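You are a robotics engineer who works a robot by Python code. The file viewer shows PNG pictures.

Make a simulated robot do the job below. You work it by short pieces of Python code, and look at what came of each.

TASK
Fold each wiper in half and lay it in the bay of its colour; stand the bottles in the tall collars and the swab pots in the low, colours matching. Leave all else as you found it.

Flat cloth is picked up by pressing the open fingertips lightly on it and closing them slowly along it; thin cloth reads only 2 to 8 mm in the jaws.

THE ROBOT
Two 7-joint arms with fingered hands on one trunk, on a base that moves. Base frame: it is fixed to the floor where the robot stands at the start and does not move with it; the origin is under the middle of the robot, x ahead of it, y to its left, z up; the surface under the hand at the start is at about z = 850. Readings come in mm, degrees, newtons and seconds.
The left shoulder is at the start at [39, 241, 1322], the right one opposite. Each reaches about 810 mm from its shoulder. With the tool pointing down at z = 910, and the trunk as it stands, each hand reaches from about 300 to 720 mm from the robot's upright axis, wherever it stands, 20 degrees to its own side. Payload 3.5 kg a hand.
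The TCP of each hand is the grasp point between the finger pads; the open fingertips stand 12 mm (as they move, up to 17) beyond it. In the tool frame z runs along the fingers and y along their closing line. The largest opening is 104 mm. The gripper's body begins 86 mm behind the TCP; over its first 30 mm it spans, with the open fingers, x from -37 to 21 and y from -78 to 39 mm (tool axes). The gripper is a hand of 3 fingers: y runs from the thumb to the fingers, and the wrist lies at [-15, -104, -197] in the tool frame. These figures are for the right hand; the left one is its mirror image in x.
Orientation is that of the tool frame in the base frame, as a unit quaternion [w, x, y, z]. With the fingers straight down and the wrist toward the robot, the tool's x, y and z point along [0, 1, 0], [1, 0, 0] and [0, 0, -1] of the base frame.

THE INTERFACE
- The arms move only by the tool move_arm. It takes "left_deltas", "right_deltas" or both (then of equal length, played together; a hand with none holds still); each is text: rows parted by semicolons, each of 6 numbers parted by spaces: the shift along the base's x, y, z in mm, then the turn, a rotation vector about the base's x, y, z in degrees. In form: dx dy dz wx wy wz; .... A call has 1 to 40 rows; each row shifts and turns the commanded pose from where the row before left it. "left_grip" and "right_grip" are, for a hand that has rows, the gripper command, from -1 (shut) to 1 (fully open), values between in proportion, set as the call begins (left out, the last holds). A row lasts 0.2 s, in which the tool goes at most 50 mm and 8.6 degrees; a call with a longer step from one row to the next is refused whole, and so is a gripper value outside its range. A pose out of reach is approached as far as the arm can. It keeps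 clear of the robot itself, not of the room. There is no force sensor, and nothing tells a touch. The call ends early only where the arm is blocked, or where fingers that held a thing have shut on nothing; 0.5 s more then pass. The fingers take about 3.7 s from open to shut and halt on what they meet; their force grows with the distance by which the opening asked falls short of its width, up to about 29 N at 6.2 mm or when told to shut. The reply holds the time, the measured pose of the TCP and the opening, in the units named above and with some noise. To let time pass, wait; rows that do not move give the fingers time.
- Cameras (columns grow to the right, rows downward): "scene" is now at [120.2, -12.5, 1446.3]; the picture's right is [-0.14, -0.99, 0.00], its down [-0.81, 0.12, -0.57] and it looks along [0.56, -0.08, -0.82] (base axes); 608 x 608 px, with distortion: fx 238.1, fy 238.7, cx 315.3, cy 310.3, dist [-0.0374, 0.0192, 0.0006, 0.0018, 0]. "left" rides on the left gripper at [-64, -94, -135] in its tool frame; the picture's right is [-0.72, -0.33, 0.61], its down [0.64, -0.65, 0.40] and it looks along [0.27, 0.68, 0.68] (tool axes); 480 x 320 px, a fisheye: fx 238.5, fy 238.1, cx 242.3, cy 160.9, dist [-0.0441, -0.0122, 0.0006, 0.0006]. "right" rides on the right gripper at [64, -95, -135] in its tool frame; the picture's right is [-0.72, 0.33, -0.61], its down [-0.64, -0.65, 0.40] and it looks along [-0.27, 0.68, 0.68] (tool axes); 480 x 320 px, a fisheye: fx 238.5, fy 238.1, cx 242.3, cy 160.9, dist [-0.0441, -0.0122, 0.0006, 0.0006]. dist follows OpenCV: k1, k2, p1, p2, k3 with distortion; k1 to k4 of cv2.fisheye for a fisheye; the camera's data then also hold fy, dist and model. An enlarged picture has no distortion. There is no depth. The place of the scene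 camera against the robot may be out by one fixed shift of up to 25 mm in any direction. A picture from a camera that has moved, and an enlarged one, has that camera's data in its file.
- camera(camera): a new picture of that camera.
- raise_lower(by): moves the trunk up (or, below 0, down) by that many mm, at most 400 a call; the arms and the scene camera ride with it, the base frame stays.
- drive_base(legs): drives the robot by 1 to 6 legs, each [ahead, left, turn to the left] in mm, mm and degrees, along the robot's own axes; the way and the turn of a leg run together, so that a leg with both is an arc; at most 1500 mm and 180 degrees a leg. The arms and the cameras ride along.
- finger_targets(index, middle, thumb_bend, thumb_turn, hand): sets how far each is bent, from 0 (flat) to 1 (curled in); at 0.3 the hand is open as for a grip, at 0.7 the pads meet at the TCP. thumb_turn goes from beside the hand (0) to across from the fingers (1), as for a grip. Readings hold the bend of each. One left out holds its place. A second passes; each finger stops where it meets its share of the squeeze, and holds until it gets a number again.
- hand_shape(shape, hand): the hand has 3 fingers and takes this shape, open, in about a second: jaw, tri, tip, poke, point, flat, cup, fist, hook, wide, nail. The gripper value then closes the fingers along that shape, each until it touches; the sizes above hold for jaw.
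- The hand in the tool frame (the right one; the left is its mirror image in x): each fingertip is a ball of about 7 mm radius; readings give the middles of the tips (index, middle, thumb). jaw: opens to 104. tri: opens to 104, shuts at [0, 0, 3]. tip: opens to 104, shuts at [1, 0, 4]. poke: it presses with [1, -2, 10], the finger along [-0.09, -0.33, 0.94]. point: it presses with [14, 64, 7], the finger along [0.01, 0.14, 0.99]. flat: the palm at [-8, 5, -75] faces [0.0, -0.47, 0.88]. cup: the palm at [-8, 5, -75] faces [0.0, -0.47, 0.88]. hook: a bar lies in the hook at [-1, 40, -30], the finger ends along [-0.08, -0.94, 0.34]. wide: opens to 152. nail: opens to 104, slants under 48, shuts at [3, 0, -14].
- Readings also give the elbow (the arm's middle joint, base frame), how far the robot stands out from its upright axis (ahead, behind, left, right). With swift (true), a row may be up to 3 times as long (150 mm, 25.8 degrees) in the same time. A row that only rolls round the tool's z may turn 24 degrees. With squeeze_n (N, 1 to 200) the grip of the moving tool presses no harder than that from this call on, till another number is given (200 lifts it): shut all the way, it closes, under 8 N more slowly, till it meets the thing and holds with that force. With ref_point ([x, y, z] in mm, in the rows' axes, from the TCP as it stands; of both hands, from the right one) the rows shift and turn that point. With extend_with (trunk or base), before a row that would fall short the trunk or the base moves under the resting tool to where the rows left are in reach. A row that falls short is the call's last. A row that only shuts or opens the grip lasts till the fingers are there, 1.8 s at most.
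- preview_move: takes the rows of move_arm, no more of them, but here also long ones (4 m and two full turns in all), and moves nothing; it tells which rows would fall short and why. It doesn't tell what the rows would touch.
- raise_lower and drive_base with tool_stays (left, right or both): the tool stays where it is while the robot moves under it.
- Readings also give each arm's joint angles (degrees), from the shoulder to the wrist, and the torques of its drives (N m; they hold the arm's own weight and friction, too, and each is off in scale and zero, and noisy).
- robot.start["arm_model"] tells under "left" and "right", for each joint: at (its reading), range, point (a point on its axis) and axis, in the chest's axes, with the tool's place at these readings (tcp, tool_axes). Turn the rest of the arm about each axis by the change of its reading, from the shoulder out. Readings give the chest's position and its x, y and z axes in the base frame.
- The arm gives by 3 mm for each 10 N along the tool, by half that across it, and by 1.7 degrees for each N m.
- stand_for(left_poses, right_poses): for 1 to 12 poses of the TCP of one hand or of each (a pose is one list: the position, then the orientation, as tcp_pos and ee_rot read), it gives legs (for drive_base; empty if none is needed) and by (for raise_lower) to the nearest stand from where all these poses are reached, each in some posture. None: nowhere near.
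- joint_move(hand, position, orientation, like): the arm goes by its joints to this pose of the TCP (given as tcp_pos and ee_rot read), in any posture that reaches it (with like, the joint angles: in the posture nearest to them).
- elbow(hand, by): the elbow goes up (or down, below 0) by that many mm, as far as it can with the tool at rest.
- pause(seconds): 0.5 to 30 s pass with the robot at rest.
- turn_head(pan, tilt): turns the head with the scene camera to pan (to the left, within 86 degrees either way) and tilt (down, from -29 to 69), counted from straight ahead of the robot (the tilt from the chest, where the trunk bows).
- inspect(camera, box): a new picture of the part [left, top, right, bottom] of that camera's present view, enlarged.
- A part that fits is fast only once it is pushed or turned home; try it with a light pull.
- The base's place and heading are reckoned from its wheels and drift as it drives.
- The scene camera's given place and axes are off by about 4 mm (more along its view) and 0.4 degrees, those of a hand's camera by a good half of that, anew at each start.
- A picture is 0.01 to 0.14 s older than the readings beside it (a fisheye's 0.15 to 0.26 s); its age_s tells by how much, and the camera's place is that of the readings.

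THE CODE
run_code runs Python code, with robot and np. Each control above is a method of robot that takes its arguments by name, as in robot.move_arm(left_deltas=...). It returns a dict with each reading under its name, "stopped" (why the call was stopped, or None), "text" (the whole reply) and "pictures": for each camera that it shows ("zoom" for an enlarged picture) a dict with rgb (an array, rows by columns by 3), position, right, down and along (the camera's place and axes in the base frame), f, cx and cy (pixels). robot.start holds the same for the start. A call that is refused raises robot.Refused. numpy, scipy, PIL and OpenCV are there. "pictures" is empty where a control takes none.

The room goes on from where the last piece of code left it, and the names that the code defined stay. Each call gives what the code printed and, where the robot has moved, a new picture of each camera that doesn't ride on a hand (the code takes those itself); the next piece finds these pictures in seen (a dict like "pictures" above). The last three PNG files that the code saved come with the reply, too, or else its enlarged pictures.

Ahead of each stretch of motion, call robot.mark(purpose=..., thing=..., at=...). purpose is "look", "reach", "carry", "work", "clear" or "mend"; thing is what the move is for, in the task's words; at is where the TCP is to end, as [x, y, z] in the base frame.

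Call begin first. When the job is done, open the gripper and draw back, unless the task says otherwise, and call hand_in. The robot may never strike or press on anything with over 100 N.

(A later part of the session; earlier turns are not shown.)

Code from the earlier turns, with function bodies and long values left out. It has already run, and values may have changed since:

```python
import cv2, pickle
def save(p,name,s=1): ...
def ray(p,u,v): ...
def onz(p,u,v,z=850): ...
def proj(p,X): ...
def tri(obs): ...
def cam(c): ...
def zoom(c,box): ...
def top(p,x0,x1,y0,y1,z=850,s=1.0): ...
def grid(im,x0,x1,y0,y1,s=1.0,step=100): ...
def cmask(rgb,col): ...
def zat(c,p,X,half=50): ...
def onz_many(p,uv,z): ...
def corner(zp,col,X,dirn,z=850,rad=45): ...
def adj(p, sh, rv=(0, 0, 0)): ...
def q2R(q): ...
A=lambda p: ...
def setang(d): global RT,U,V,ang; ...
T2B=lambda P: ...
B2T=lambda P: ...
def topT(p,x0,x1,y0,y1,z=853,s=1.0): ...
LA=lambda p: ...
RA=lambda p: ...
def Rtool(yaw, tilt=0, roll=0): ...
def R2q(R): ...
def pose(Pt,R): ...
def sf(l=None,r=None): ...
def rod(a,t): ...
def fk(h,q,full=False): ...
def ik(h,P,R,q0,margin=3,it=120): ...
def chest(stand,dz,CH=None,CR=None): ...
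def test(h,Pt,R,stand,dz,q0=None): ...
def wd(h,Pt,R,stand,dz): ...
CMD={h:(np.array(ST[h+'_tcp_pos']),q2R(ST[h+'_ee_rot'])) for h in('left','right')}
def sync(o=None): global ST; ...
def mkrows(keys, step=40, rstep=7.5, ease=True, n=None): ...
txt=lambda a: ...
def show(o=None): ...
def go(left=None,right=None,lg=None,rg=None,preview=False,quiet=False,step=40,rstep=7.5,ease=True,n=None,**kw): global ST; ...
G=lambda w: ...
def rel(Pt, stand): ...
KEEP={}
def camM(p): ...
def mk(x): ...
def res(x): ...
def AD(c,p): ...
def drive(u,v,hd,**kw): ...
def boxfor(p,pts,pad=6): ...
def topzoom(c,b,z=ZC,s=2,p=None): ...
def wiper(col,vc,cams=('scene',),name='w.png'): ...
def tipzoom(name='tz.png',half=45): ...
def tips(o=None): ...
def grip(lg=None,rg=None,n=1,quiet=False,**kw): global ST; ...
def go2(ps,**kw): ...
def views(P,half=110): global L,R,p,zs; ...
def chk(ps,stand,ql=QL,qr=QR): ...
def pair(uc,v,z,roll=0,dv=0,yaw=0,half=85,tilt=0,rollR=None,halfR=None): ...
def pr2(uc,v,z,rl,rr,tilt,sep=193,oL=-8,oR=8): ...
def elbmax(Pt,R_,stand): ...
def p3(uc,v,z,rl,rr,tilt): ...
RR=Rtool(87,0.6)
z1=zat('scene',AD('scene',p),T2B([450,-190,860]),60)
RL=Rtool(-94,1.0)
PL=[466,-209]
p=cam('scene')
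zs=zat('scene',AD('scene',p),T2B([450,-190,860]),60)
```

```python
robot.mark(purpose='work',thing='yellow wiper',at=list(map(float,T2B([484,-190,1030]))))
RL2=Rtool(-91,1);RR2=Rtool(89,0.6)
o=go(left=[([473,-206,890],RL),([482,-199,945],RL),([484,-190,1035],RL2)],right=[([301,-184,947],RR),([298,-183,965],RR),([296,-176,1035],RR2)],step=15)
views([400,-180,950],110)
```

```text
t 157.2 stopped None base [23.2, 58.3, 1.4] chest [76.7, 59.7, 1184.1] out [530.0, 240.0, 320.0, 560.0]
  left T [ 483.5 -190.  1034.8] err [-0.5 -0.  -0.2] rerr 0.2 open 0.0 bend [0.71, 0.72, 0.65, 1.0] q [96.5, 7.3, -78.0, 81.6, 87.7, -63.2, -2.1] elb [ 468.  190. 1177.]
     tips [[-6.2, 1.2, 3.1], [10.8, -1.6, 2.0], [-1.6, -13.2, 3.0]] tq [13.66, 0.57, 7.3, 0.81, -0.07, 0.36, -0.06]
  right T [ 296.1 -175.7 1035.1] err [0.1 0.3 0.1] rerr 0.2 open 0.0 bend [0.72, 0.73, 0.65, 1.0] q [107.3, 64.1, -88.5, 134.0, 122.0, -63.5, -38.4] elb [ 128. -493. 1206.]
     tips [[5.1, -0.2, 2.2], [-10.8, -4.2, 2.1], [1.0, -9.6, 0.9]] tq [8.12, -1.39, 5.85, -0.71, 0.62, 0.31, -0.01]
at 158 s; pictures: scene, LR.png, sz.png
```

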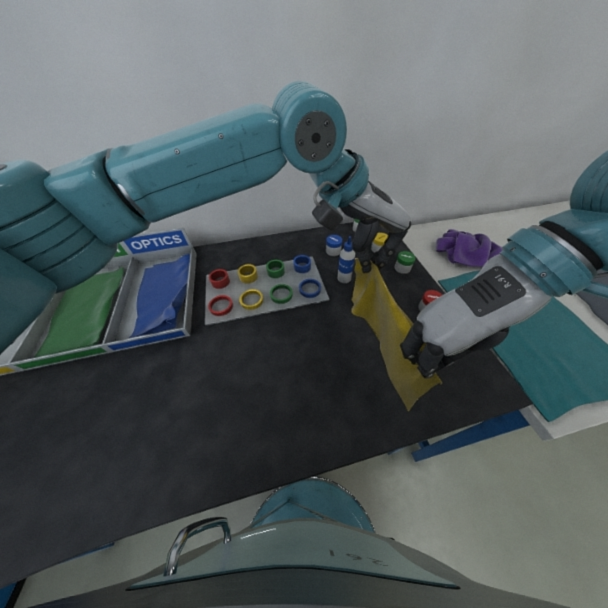

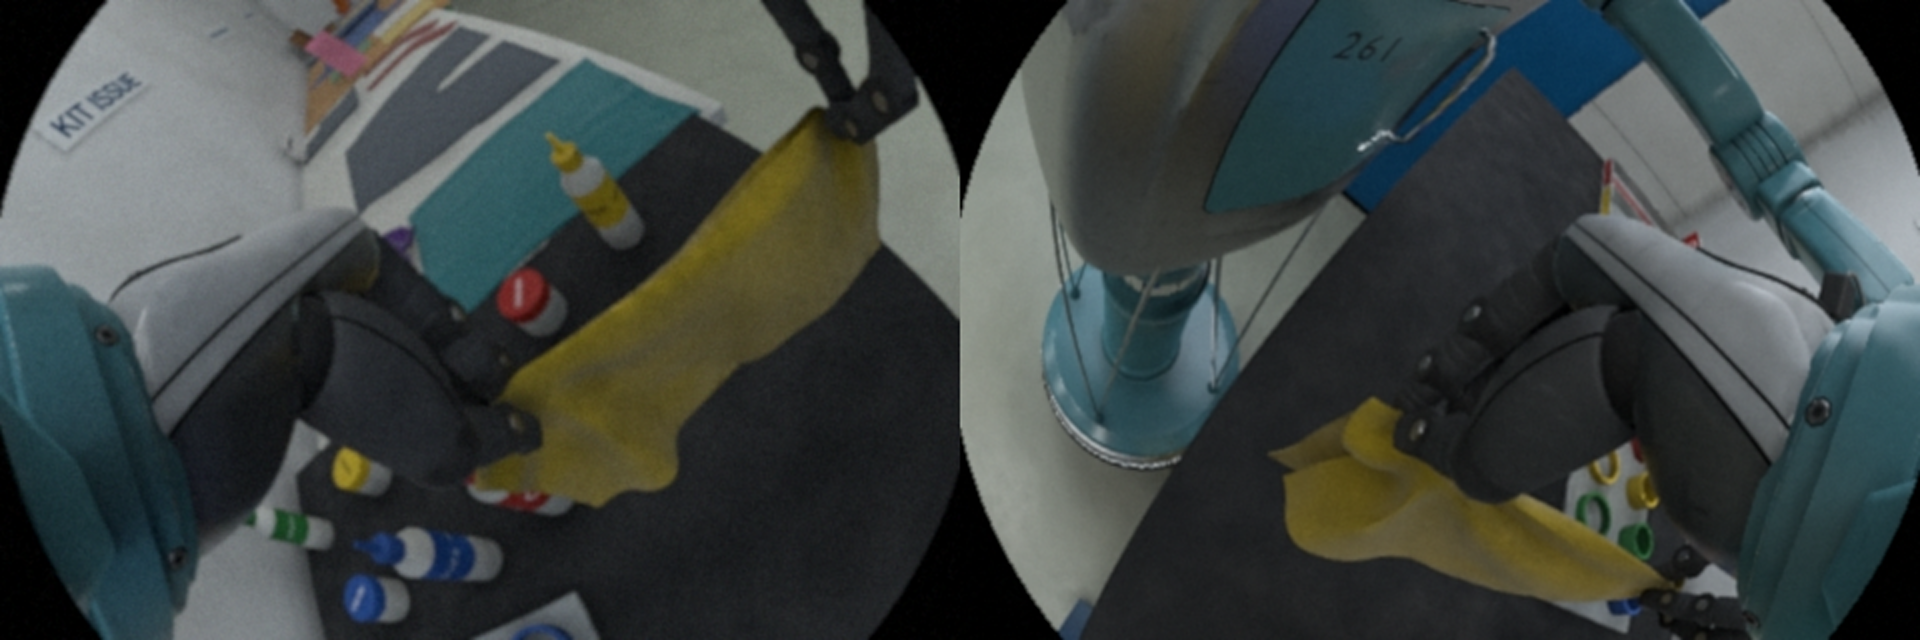

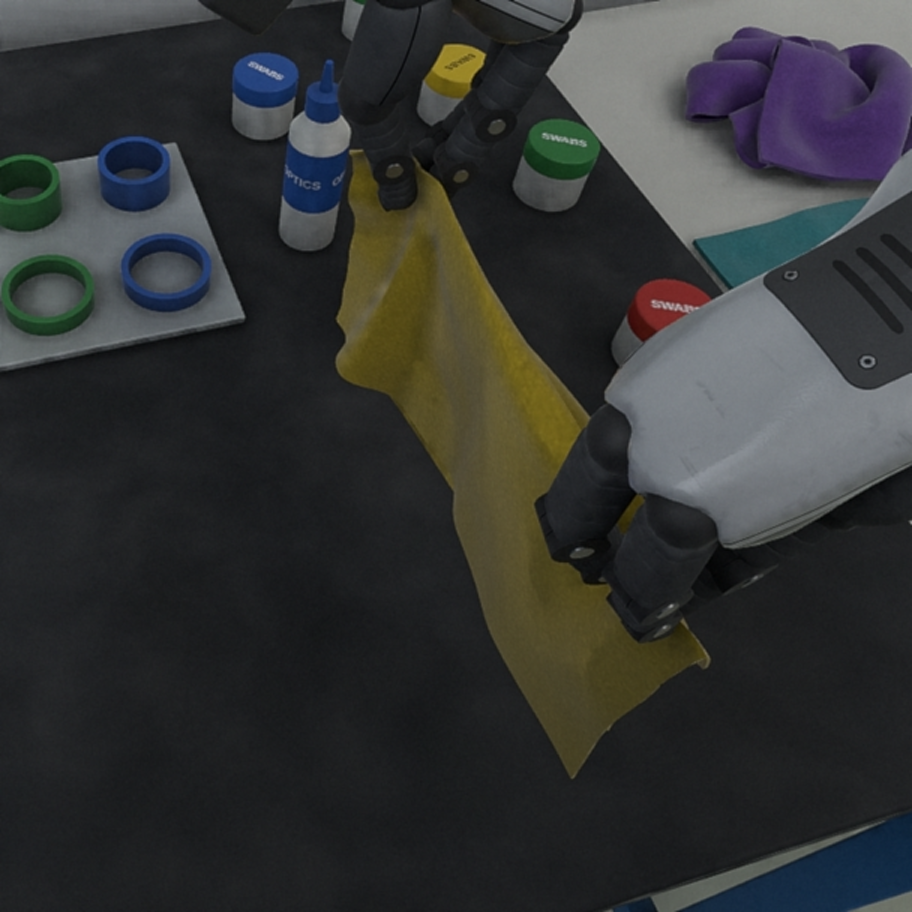

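```python
robot.mark(purpose='carry',thing='yellow wiper',at=list(map(float,T2B([797,555,900]))))
o=drive(48,575,-15.3)
b=(530,900,400,850);im,zp=topzoom('scene',b,z=883);im2=topT(AD('left',cam('left')),*b,z=883,s=2)
save(np.hstack([grid(im,*b,s=2,step=50),grid(im2,*b,s=2,step=50)]),'tray.png')
```

```text
t 161.2 stopped None base [-119.4, 571.0, 0.7] chest [-64.1, 571.5, 1184.1] out [530.0, 240.0, 320.0, 560.0]
  left T [ 495.1  337.4 1034.2] err [0. 0. 0.] rerr 0.0 open 0.0 bend [0.71, 0.72, 0.65, 1.0] q [96.4, 7.3, -78.0, 81.6, 87.7, -63.2, -2.1] elb [ 483.  719. 1177.]
     tips [[-6.2, 1.2, 3.1], [10.8, -1.6, 2.0], [-1.6, -13.2, 3.0]] tq [14.06, 0.68, 7.09, 0.69, -0.12, 0.36, -0.04]
  right T [ 307.5  352.9 1034.6] err [0. 0. 0.] rerr 0.0 open 0.0 bend [0.72, 0.73, 0.65, 1.0] q [107.3, 64.2, -88.5, 134.0, 122.0, -63.6, -38.5] elb [ 136.   38. 1206.]
     tips [[5.1, -0.2, 2.2], [-10.8, -4.2, 2.1], [1.0, -9.6, 0.9]] tq [7.58, -0.8, 6.1, -0.42, 0.65, 0.42, 0.0]
stand [ 51.2 581.1   0. ] -16.15
at 162 s; pictures: scene, tray.png
```

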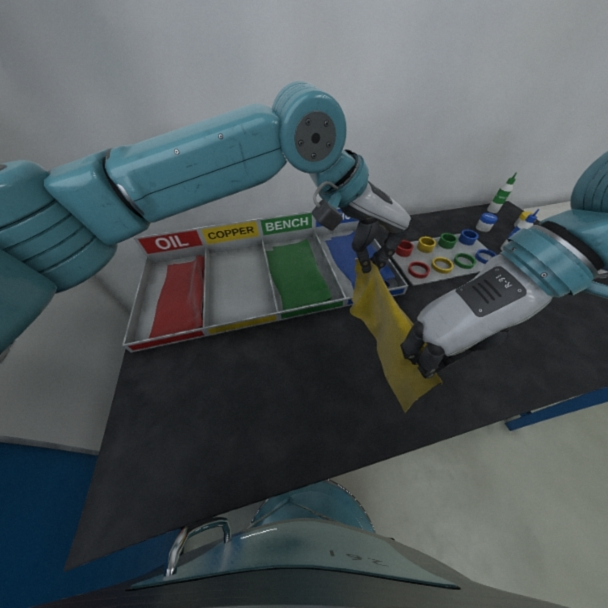

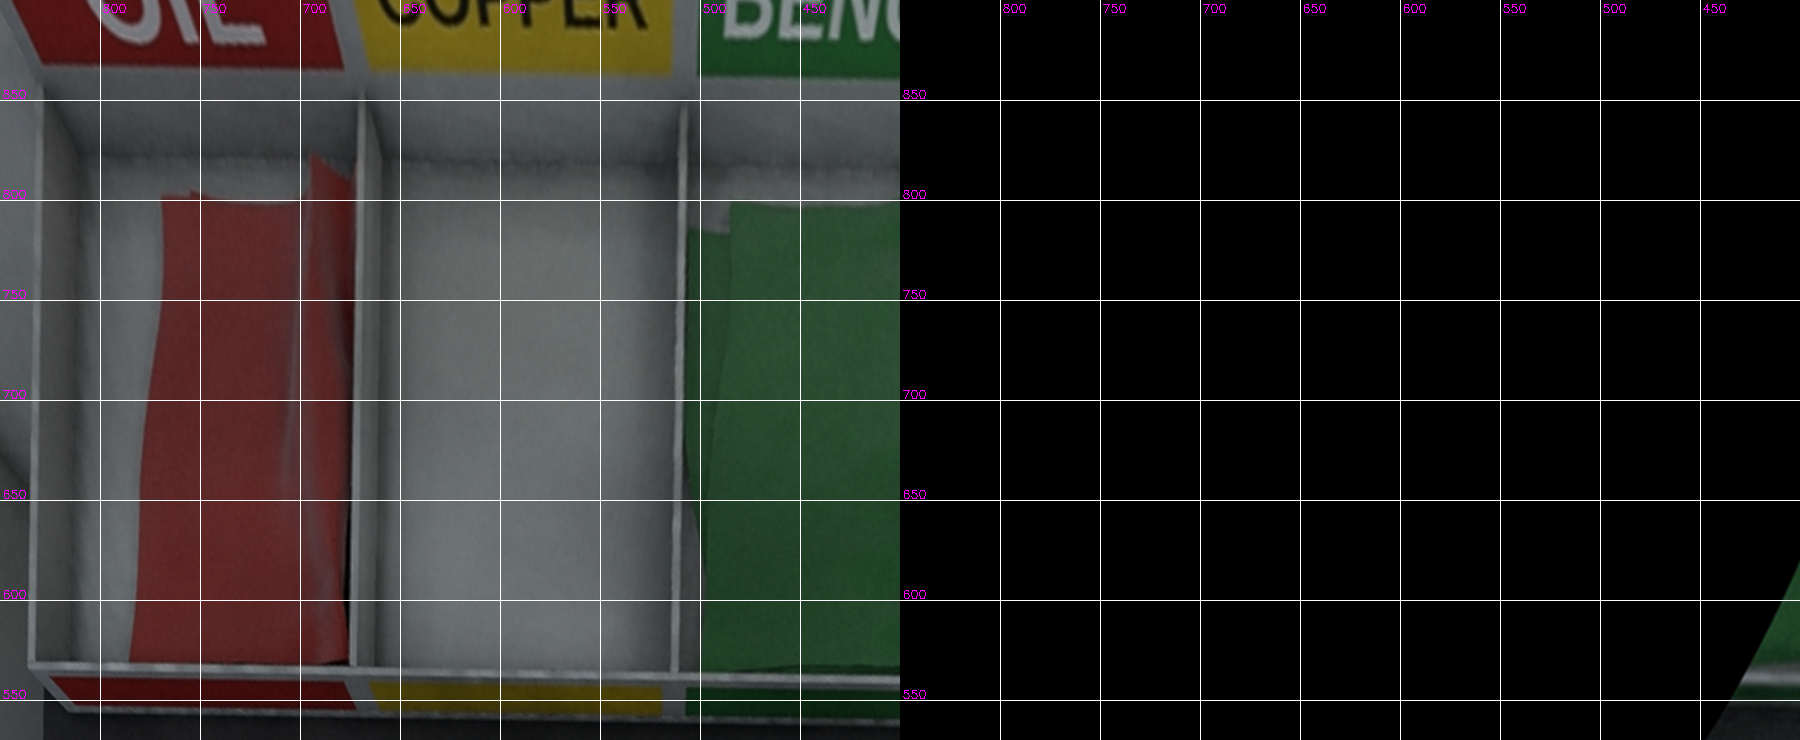

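```python
def p3(uc,v,z,rl,rr,tilt): return pr2(uc,v,z,rl,rr,tilt,188,-8.5,7)
carry=[p3(470,440,1035,4,3,3),p3(610,610,1030,14,9,11),p3(704,684,1008,22,15,20)]
sweep=[p3(705,668,985,22,15,20),p3(705,630,952,23,14,16),p3(705,592,922,24,13,12),p3(705,560,900,25,13,10)]
o=go2(carry+sweep,preview=True,step=30)
if 'every row' in o['text']:
    o=go2(carry,step=30,rstep=5)
    if not o['stopped'] and max(np.linalg.norm(np.array(o[h+'_tcp_pos'])-CMD[h][0]) for h in CMD)<4:
        o=go2(sweep,step=15,rstep=4);tips()
    views([704,592,870],70)
    b=(530,880,470,720);save(grid(topT(AD('scene',zs),*b,z=855,s=2.5),*b,s=2.5,step=50),'bay.png')
```

```text
22 rows: every row is in reach
left fingertips at the last pose, as now bent (base frame): [[601.0, 759.0, 895.0], [615.0, 765.0, 902.0], [600.0, 773.0, 900.0]]
right fingertips at the last pose, as now bent (base frame): [[415.0, 720.0, 896.0], [432.0, 719.0, 900.0], [422.0, 712.0, 897.0]]
t 167.1 stopped None base [-119.6, 571.5, 0.7] chest [-64.7, 572.9, 1184.6] out [710.0, 240.0, 430.0, 300.0]
  left T [ 798.   676.7 1008.2] err [0.  1.2 0.2] rerr 0.2 open 0.0 bend [0.71, 0.72, 0.65, 1.0] q [98.0, 28.9, -78.1, 46.0, 87.6, -73.3, -68.9] elb [ 489.  833. 1186.]
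     tips [[-6.2, 1.2, 3.1], [10.8, -1.6, 2.0], [-1.6, -13.2, 3.0]] tq [16.11, 0.82, 5.63, 0.99, -0.06, 0.28, -0.07]
  right T [ 611.1  691.9 1008.6] err [1.1 0.9 0.6] rerr 0.2 open 0.0 bend [0.72, 0.73, 0.65, 1.0] q [91.9, -14.1, -83.7, 47.4, 119.2, -44.0, -63.9] elb [ 358.  349. 1153.]
     tips [[5.1, -0.2, 2.2], [-10.8, -4.2, 2.1], [1.0, -9.6, 0.9]] tq [14.28, -1.75, 6.03, 1.0, 0.62, 0.37, 0.03]
t 170.3 stopped None base [-119.6, 571.5, 0.7] chest [-64.7, 572.8, 1184.4] out [750.0, 240.0, 360.0, 290.0]
  left T [798.9 553.2 900.1] err [-0.1  1.7  0.1] rerr 0.3 open 0.0 bend [0.71, 0.72, 0.65, 1.0] q [85.6, 14.6, -73.9, 34.9, 85.8, -53.9, -70.2] elb [ 484.  760. 1123.]
     tips [[-5.8, 1.2, 4.4], [10.8, -1.6, 2.0], [-1.6, -13.2, 3.0]] tq [16.46, 1.51, 4.39, 2.35, 0.06, 0.47, -0.02]
  right T [611.5 567.8 900.5] err [0.5 0.8 0.5] rerr 0.3 open 0.0 bend [0.72, 0.73, 0.65, 1.0] q [85.0, -0.7, -88.5, 53.5, 115.7, -48.0, -71.2] elb [ 348.  281. 1113.]
     tips [[6.1, 1.6, 3.7], [-10.8, -4.2, 2.1], [1.0, -9.6, 0.9]] tq [14.49, -2.12, 5.94, 1.02, 0.62, 0.16, 0.04]
left [[795.6, 553.1, 893.5], [809.6, 554.3, 903.1], [798.7, 566.7, 899.0]] rot err tool [ 0.03  0.25 -0.16]
right [[606.5, 570.3, 895.9], [622.5, 563.6, 900.2], [610.8, 558.5, 897.8]] rot err tool [ 0.05 -0.25 -0.01]
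at 170 s; pictures: scene, LR.png, sz.png, bay.png
```

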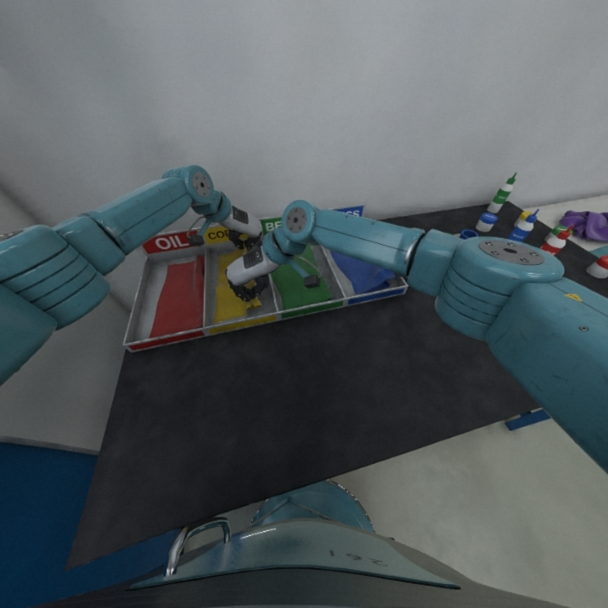

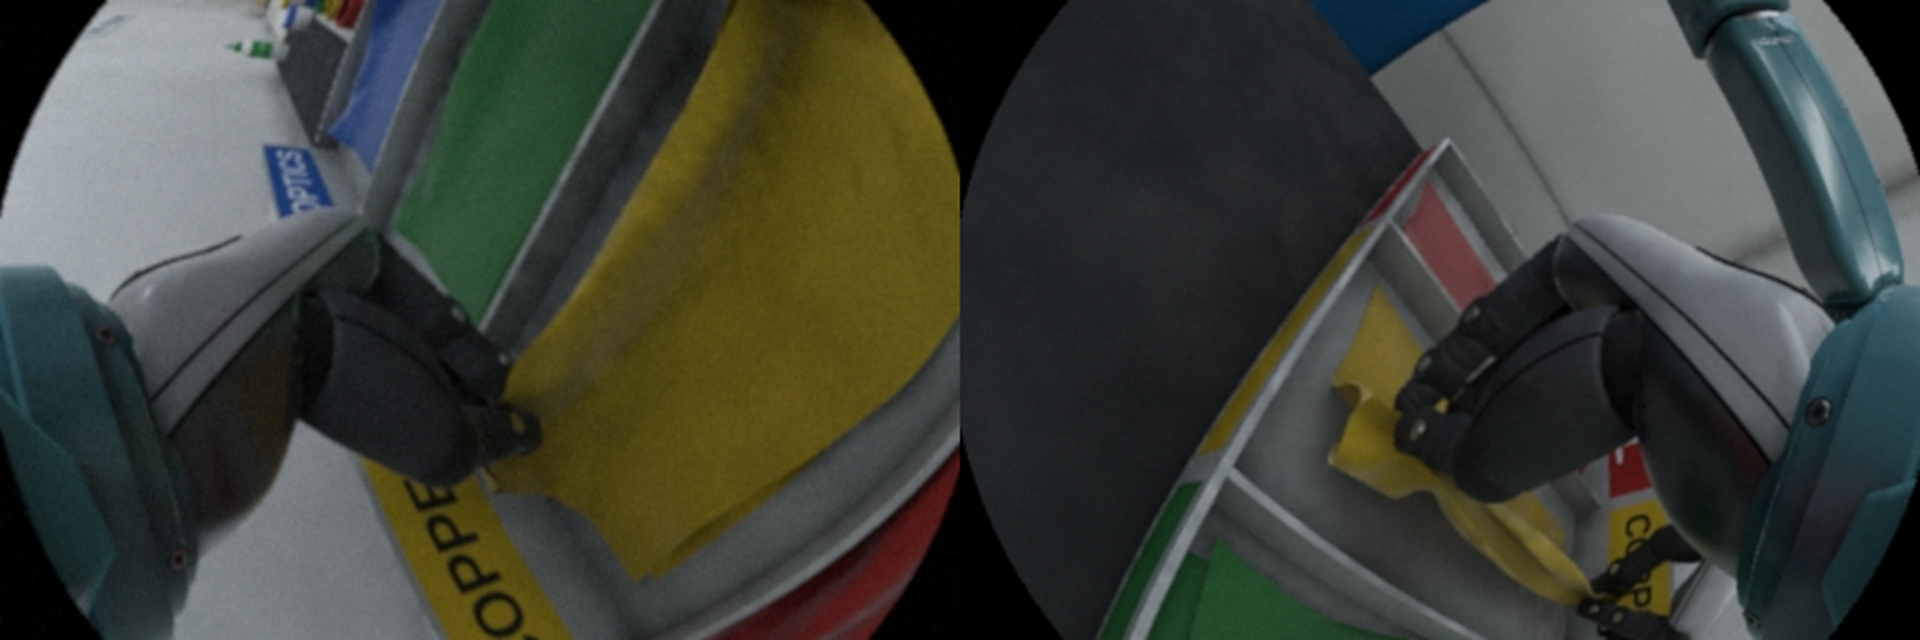

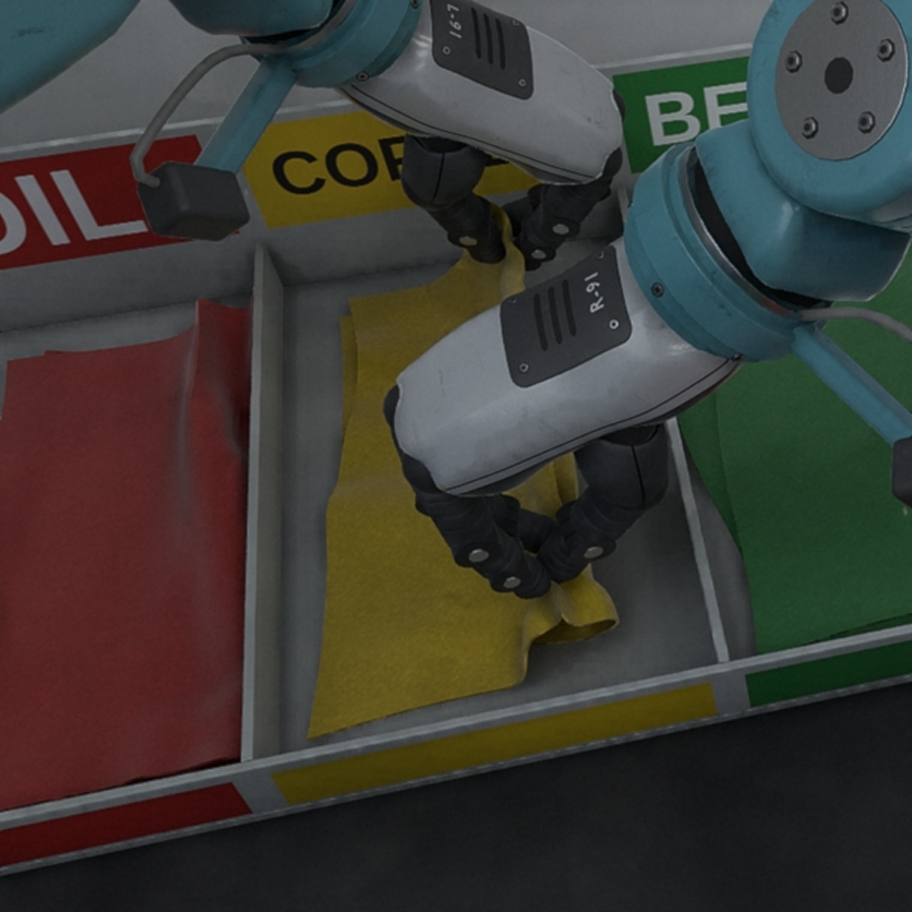

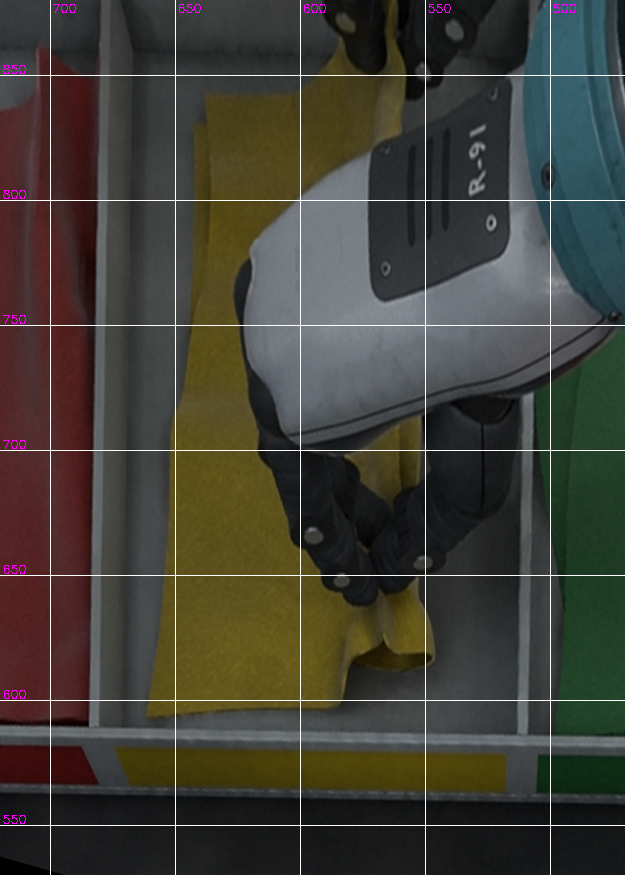

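```python
robot.mark(purpose='clear',thing='yellow wiper',at=list(map(float,T2B([780,548,965]))))
o=go2([pr2(705,553,905,25,13,10,188,-6,5)],n=8,ease=False,lg=G(46),rg=G(46),quiet=True)
o=go2([p3(685,553,970,20,10,6)],step=20,quiet=True);views([704,592,870],70)
save(zoom('right',[110,120,310,320]),'zr.png',2)
```

```text
at 174 s; pictures: scene, LR.png, sz.png, zr.png
```

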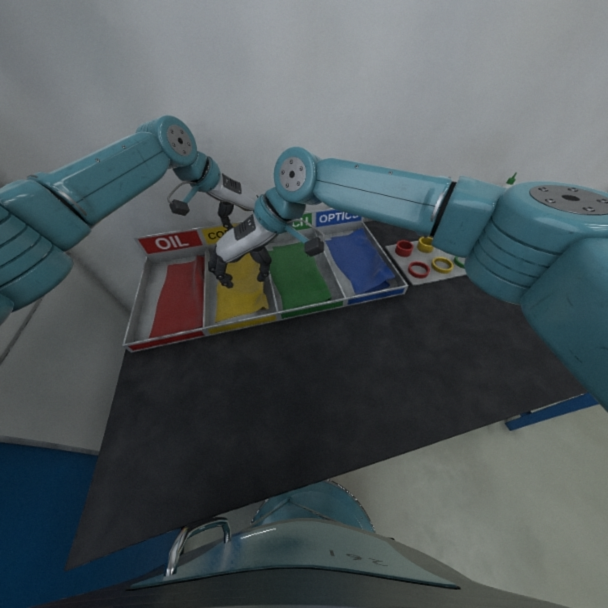

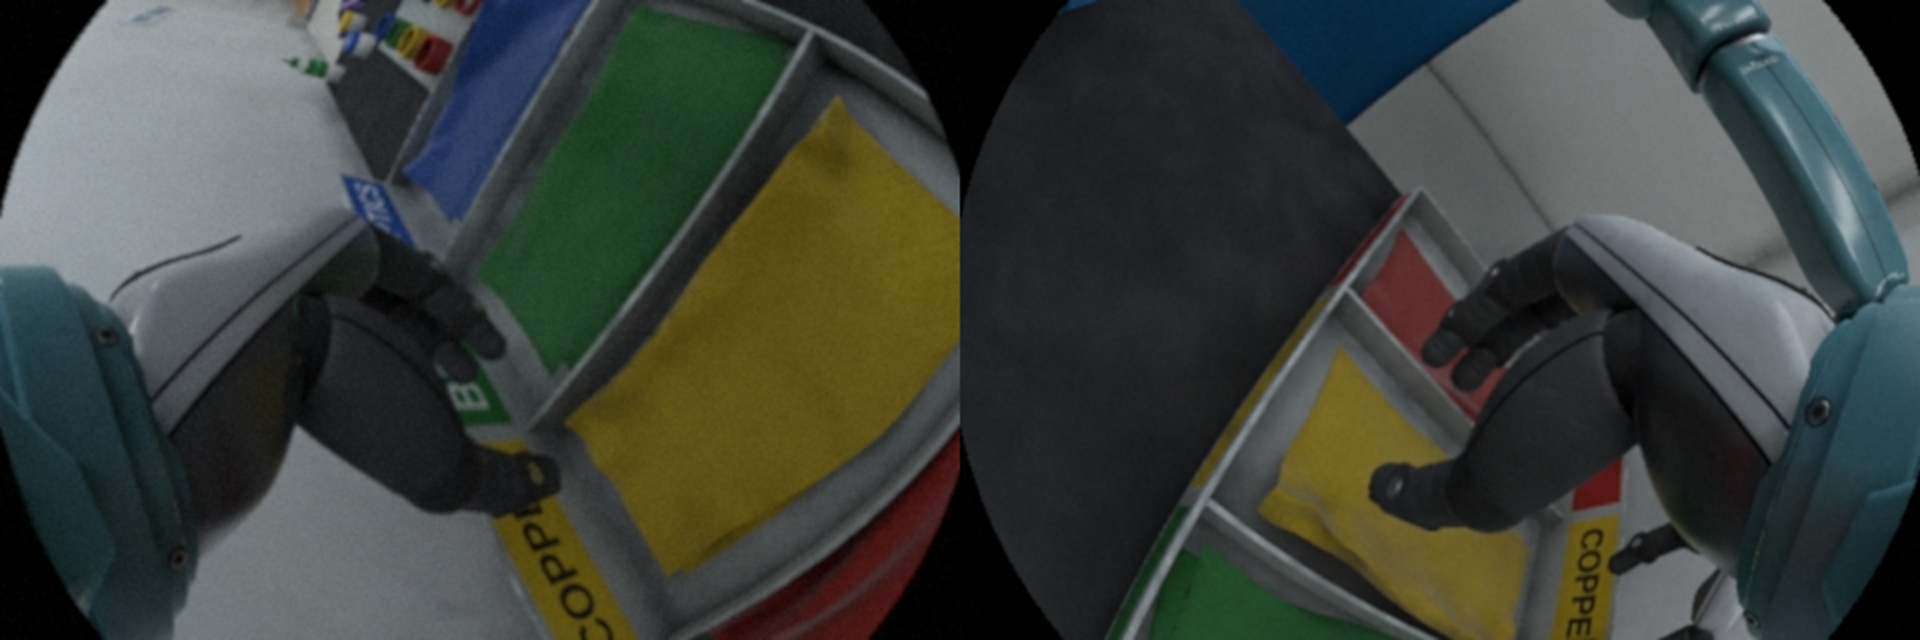

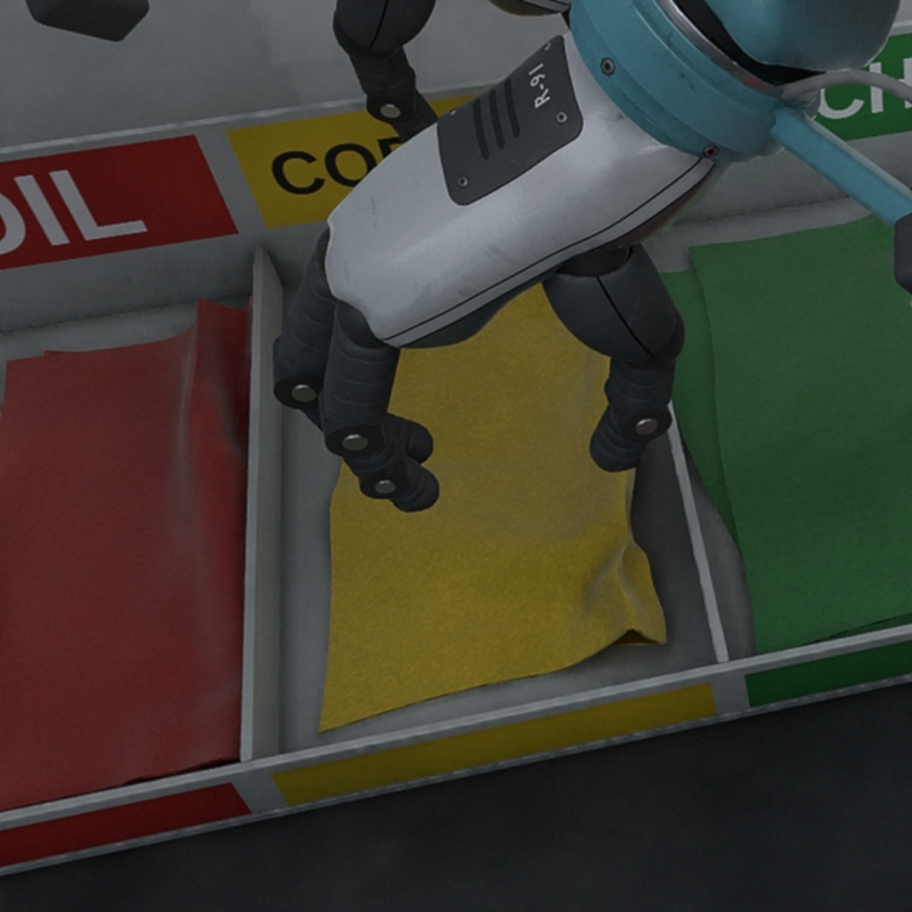

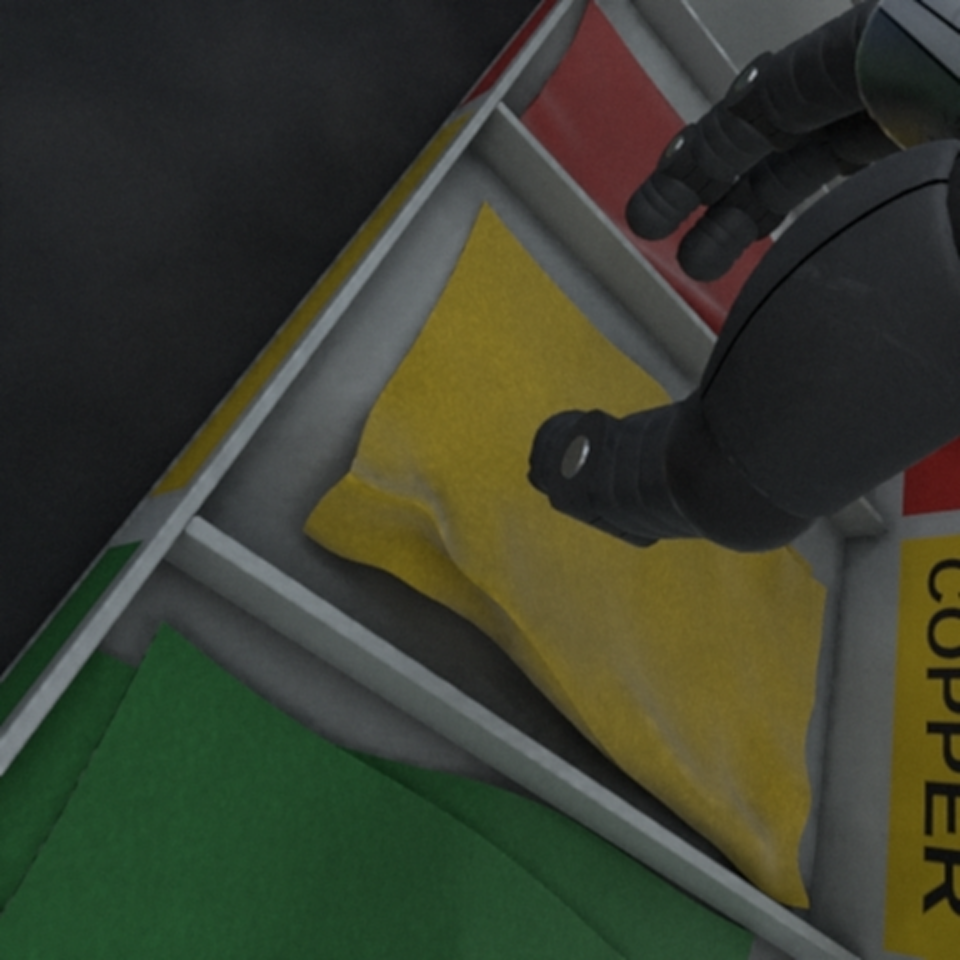

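```python
def enh(im):
    g=im[...,0].astype(float)*.5+im[...,1]*.5;g=cv2.GaussianBlur(g,(0,0),2);m=cmask(im,'y')>0
    lo,hi=np.percentile(g[m],[2,99]);g=np.clip((g-lo)/(hi-lo),0,1)*255;g[~m]*=.3
    return np.dstack([g]*3).astype(np.uint8)
def avgzoom(c,box,n=4):
    zz=[zoom(c,box) for i in range(n)];z=zz[0];z['rgb']=np.mean([a['rgb'] for a in zz],0).astype(np.uint8);return z
za=avgzoom('scene',boxfor(AD('scene',p),[[u,v,855] for u in(590,740) for v in(530,670)]))
zb=avgzoom('right',[140,165,260,285]);zc_=avgzoom('left',[290,40,480,230])
save(np.hstack([za['rgb'],enh(za['rgb'])]),'a.png',1.3);save(np.hstack([zb['rgb'],enh(zb['rgb'])]),'b.png',1.6);save(np.hstack([zc_['rgb'],enh(zc_['rgb'])]),'c.png',1.6)
```

```text
at 174 s; pictures: a.png, b.png, c.png
```

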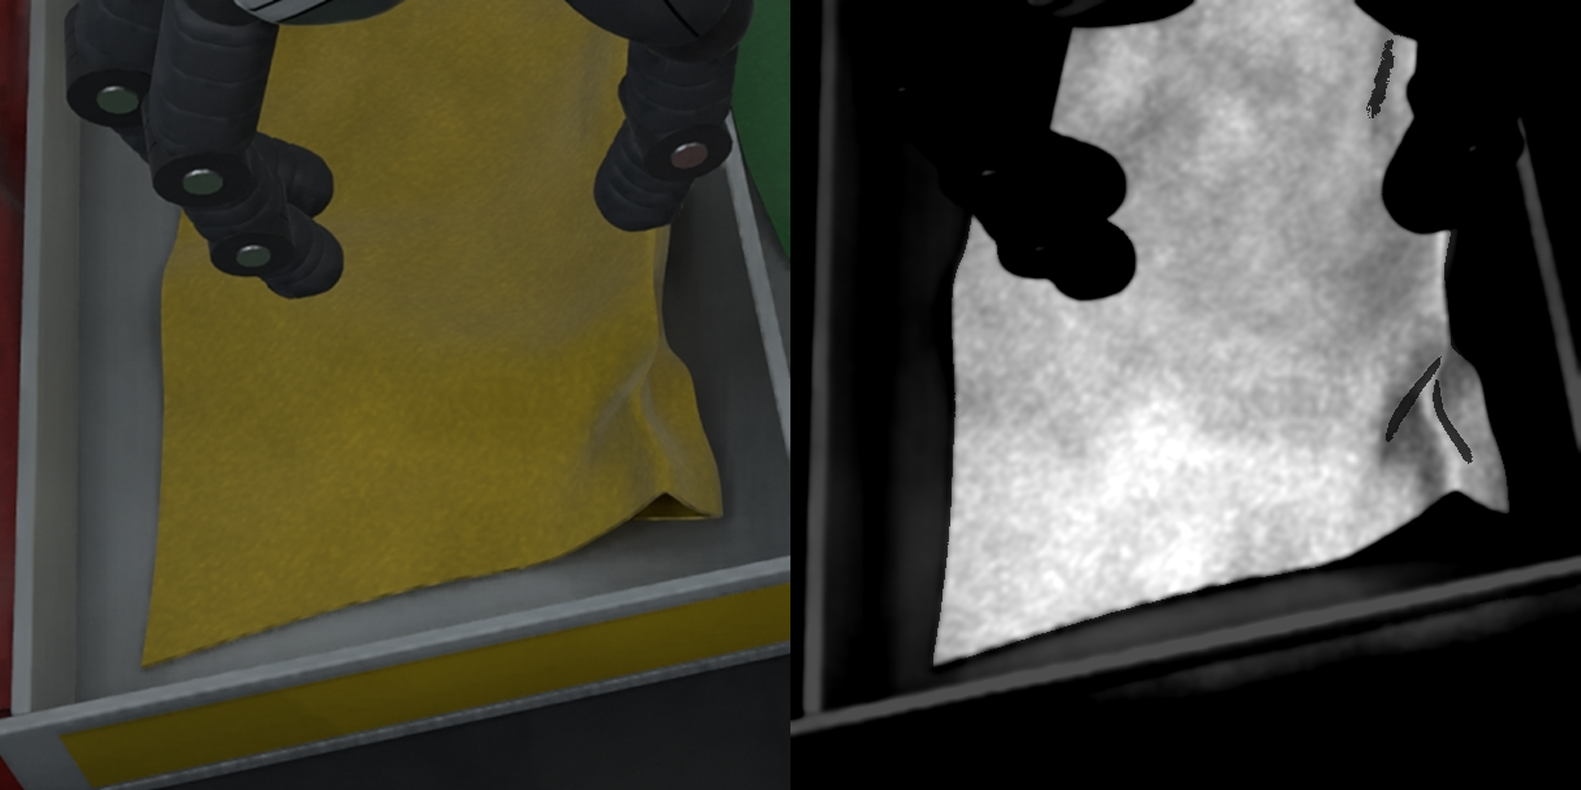

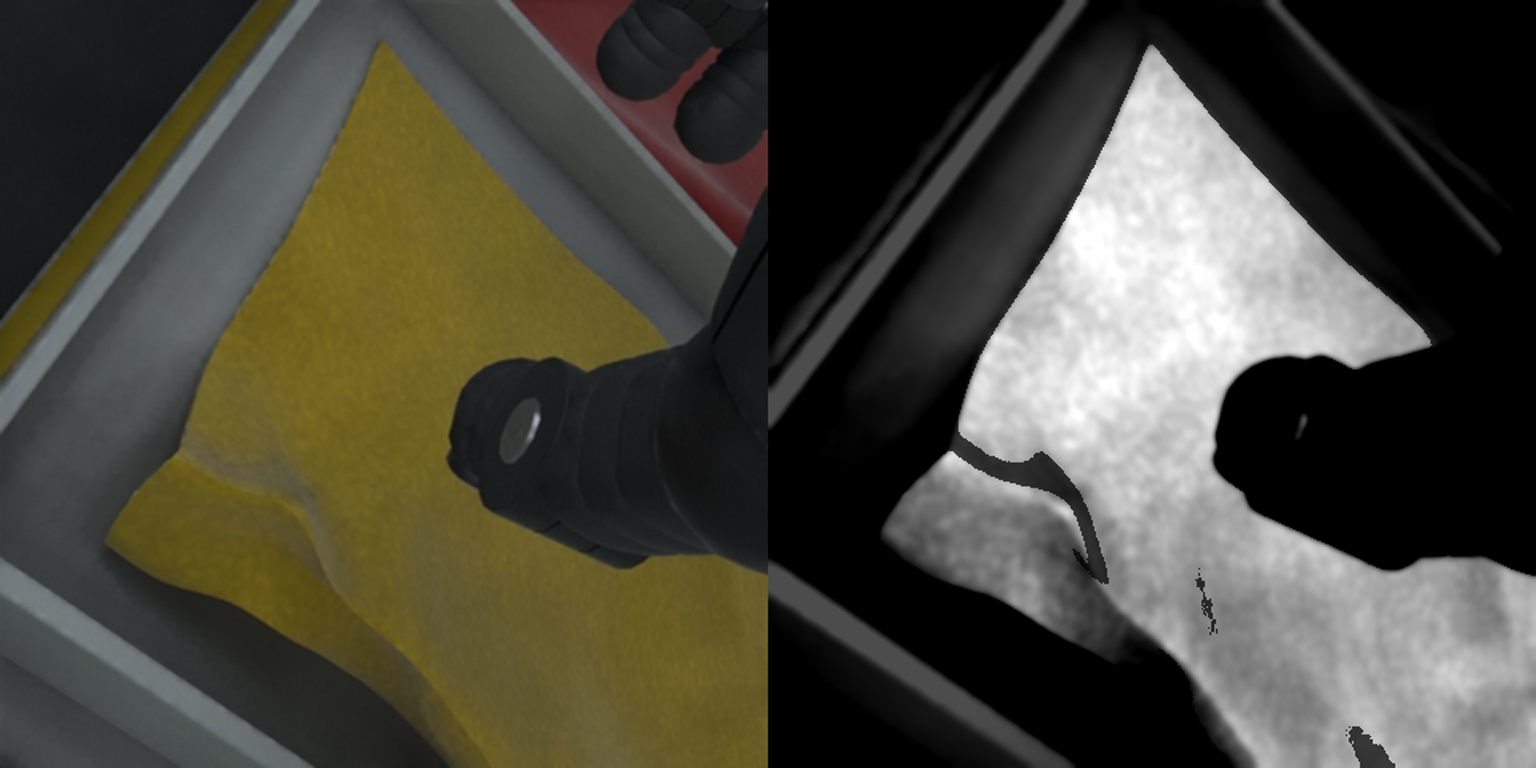

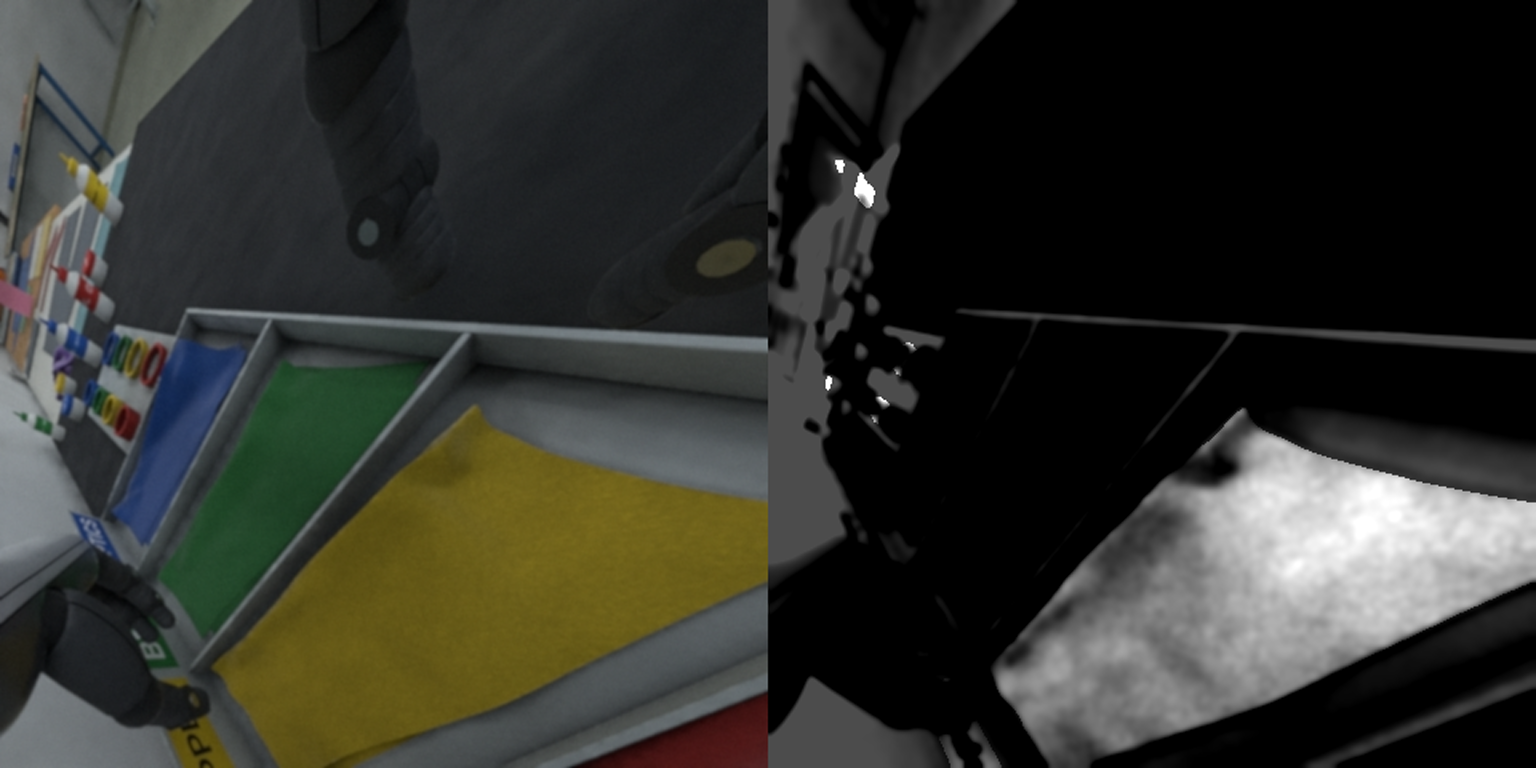

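```python
zA=AD('scene',za);zB=AD('right',zb)
X,e=tri([(zA,722/1.3,517/1.3),(zB,106/1.6,541/1.6)]);print('crease corner',B2T(X).round(1),np.round(e,1))
X,e=tri([(zA,667/1.3,492/1.3),(zB,180/1.6,450/1.6)]);print('tent',B2T(X).round(1),np.round(e,1))
X,e=tri([(zA,143/1.3,666/1.3),(zB,383/1.6,42/1.6)]);print('top corner',B2T(X).round(1),np.round(e,1))
for z in(856,862): print(z,B2T(onz(zA,722/1.3,518/1.3,z)).round(1),B2T(onz(zA,637/1.3,519/1.3,z)).round(1))
# left edge profile
mA=cmask(za['rgb'],'y');mB=cmask(zb['rgb'],'y')
ys=np.arange(170,505,20)
for y in ys:
    xs=np.nonzero(mA[y,95:200])[0]
    if not len(xs): continue
    x=xs[0]+95;zz=np.arange(845,885,.5);P=np.array([onz(zA,x,y,z) for z in zz]);uv=proj(zB,P).round().astype(int)
    ok=(uv>=0).all(1)&(uv<480).all(1);ins=np.array([mB[v,u] if k else 0 for (u,v),k in zip(uv,ok)])
    ch=np.nonzero(np.diff(ins.astype(int)))[0];print(y,[B2T(P[i]).round().tolist() for i in ch])
```

```text
crease corner [599.1 529.5 855.7] [1.2 1.2]
tent [593.5 540.  875.6] [0.5 0.5]
top corner [594.9 657.2 853.8] [0.7 0.7]
856 [599.7 530.4 856. ] [604.8 548.9 856. ]
862 [594.8 530.3 862. ] [599.7 548.5 862. ]
170 []
190 []
210 []
230 [[706.0, 650.0, 854.0]]
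250 [[697.0, 651.0, 854.0]]
270 [[690.0, 651.0, 853.0]]
290 [[683.0, 652.0, 851.0]]
310 [[675.0, 652.0, 851.0]]
330 [[668.0, 652.0, 850.0]]
350 [[659.0, 653.0, 850.0]]
370 [[651.0, 653.0, 850.0]]
390 [[643.0, 654.0, 850.0]]
410 [[636.0, 654.0, 850.0]]
430 [[628.0, 655.0, 850.0]]
450 [[621.0, 656.0, 850.0]]
470 [[613.0, 657.0, 850.0]]
490 [[607.0, 658.0, 850.0]]
at 174 s; pictures: none, as the robot has not moved
```

```python
print(KEEP.keys())
save(np.hstack([cv2.resize(KEEP[k]['rgb'],(800,800),interpolation=cv2.INTER_CUBIC) for k in(('bl','scene'),('bl','right'))]),'a.png')
save(np.hstack([cv2.resize(KEEP[k]['rgb'],(800,800),interpolation=cv2.INTER_CUBIC) for k in(('rack','scene'),('rack','left'))]),'b.png')
save(np.hstack([cv2.resize(KEEP[k]['rgb'],(800,800),interpolation=cv2.INTER_CUBIC) for k in(('near','scene'),('near','right'))]),'c.png')
```

```text
dict_keys([('rack', 'scene'), ('rack', 'left'), ('rack', 'right'), ('bl', 'scene'), ('bl', 'left'), ('bl', 'right'), ('far', 'scene'), ('far', 'left'), ('far', 'right'), ('near', 'scene'), ('near', 'left'), ('near', 'right')])
at 174 s; pictures: a.png, b.png, c.png
```

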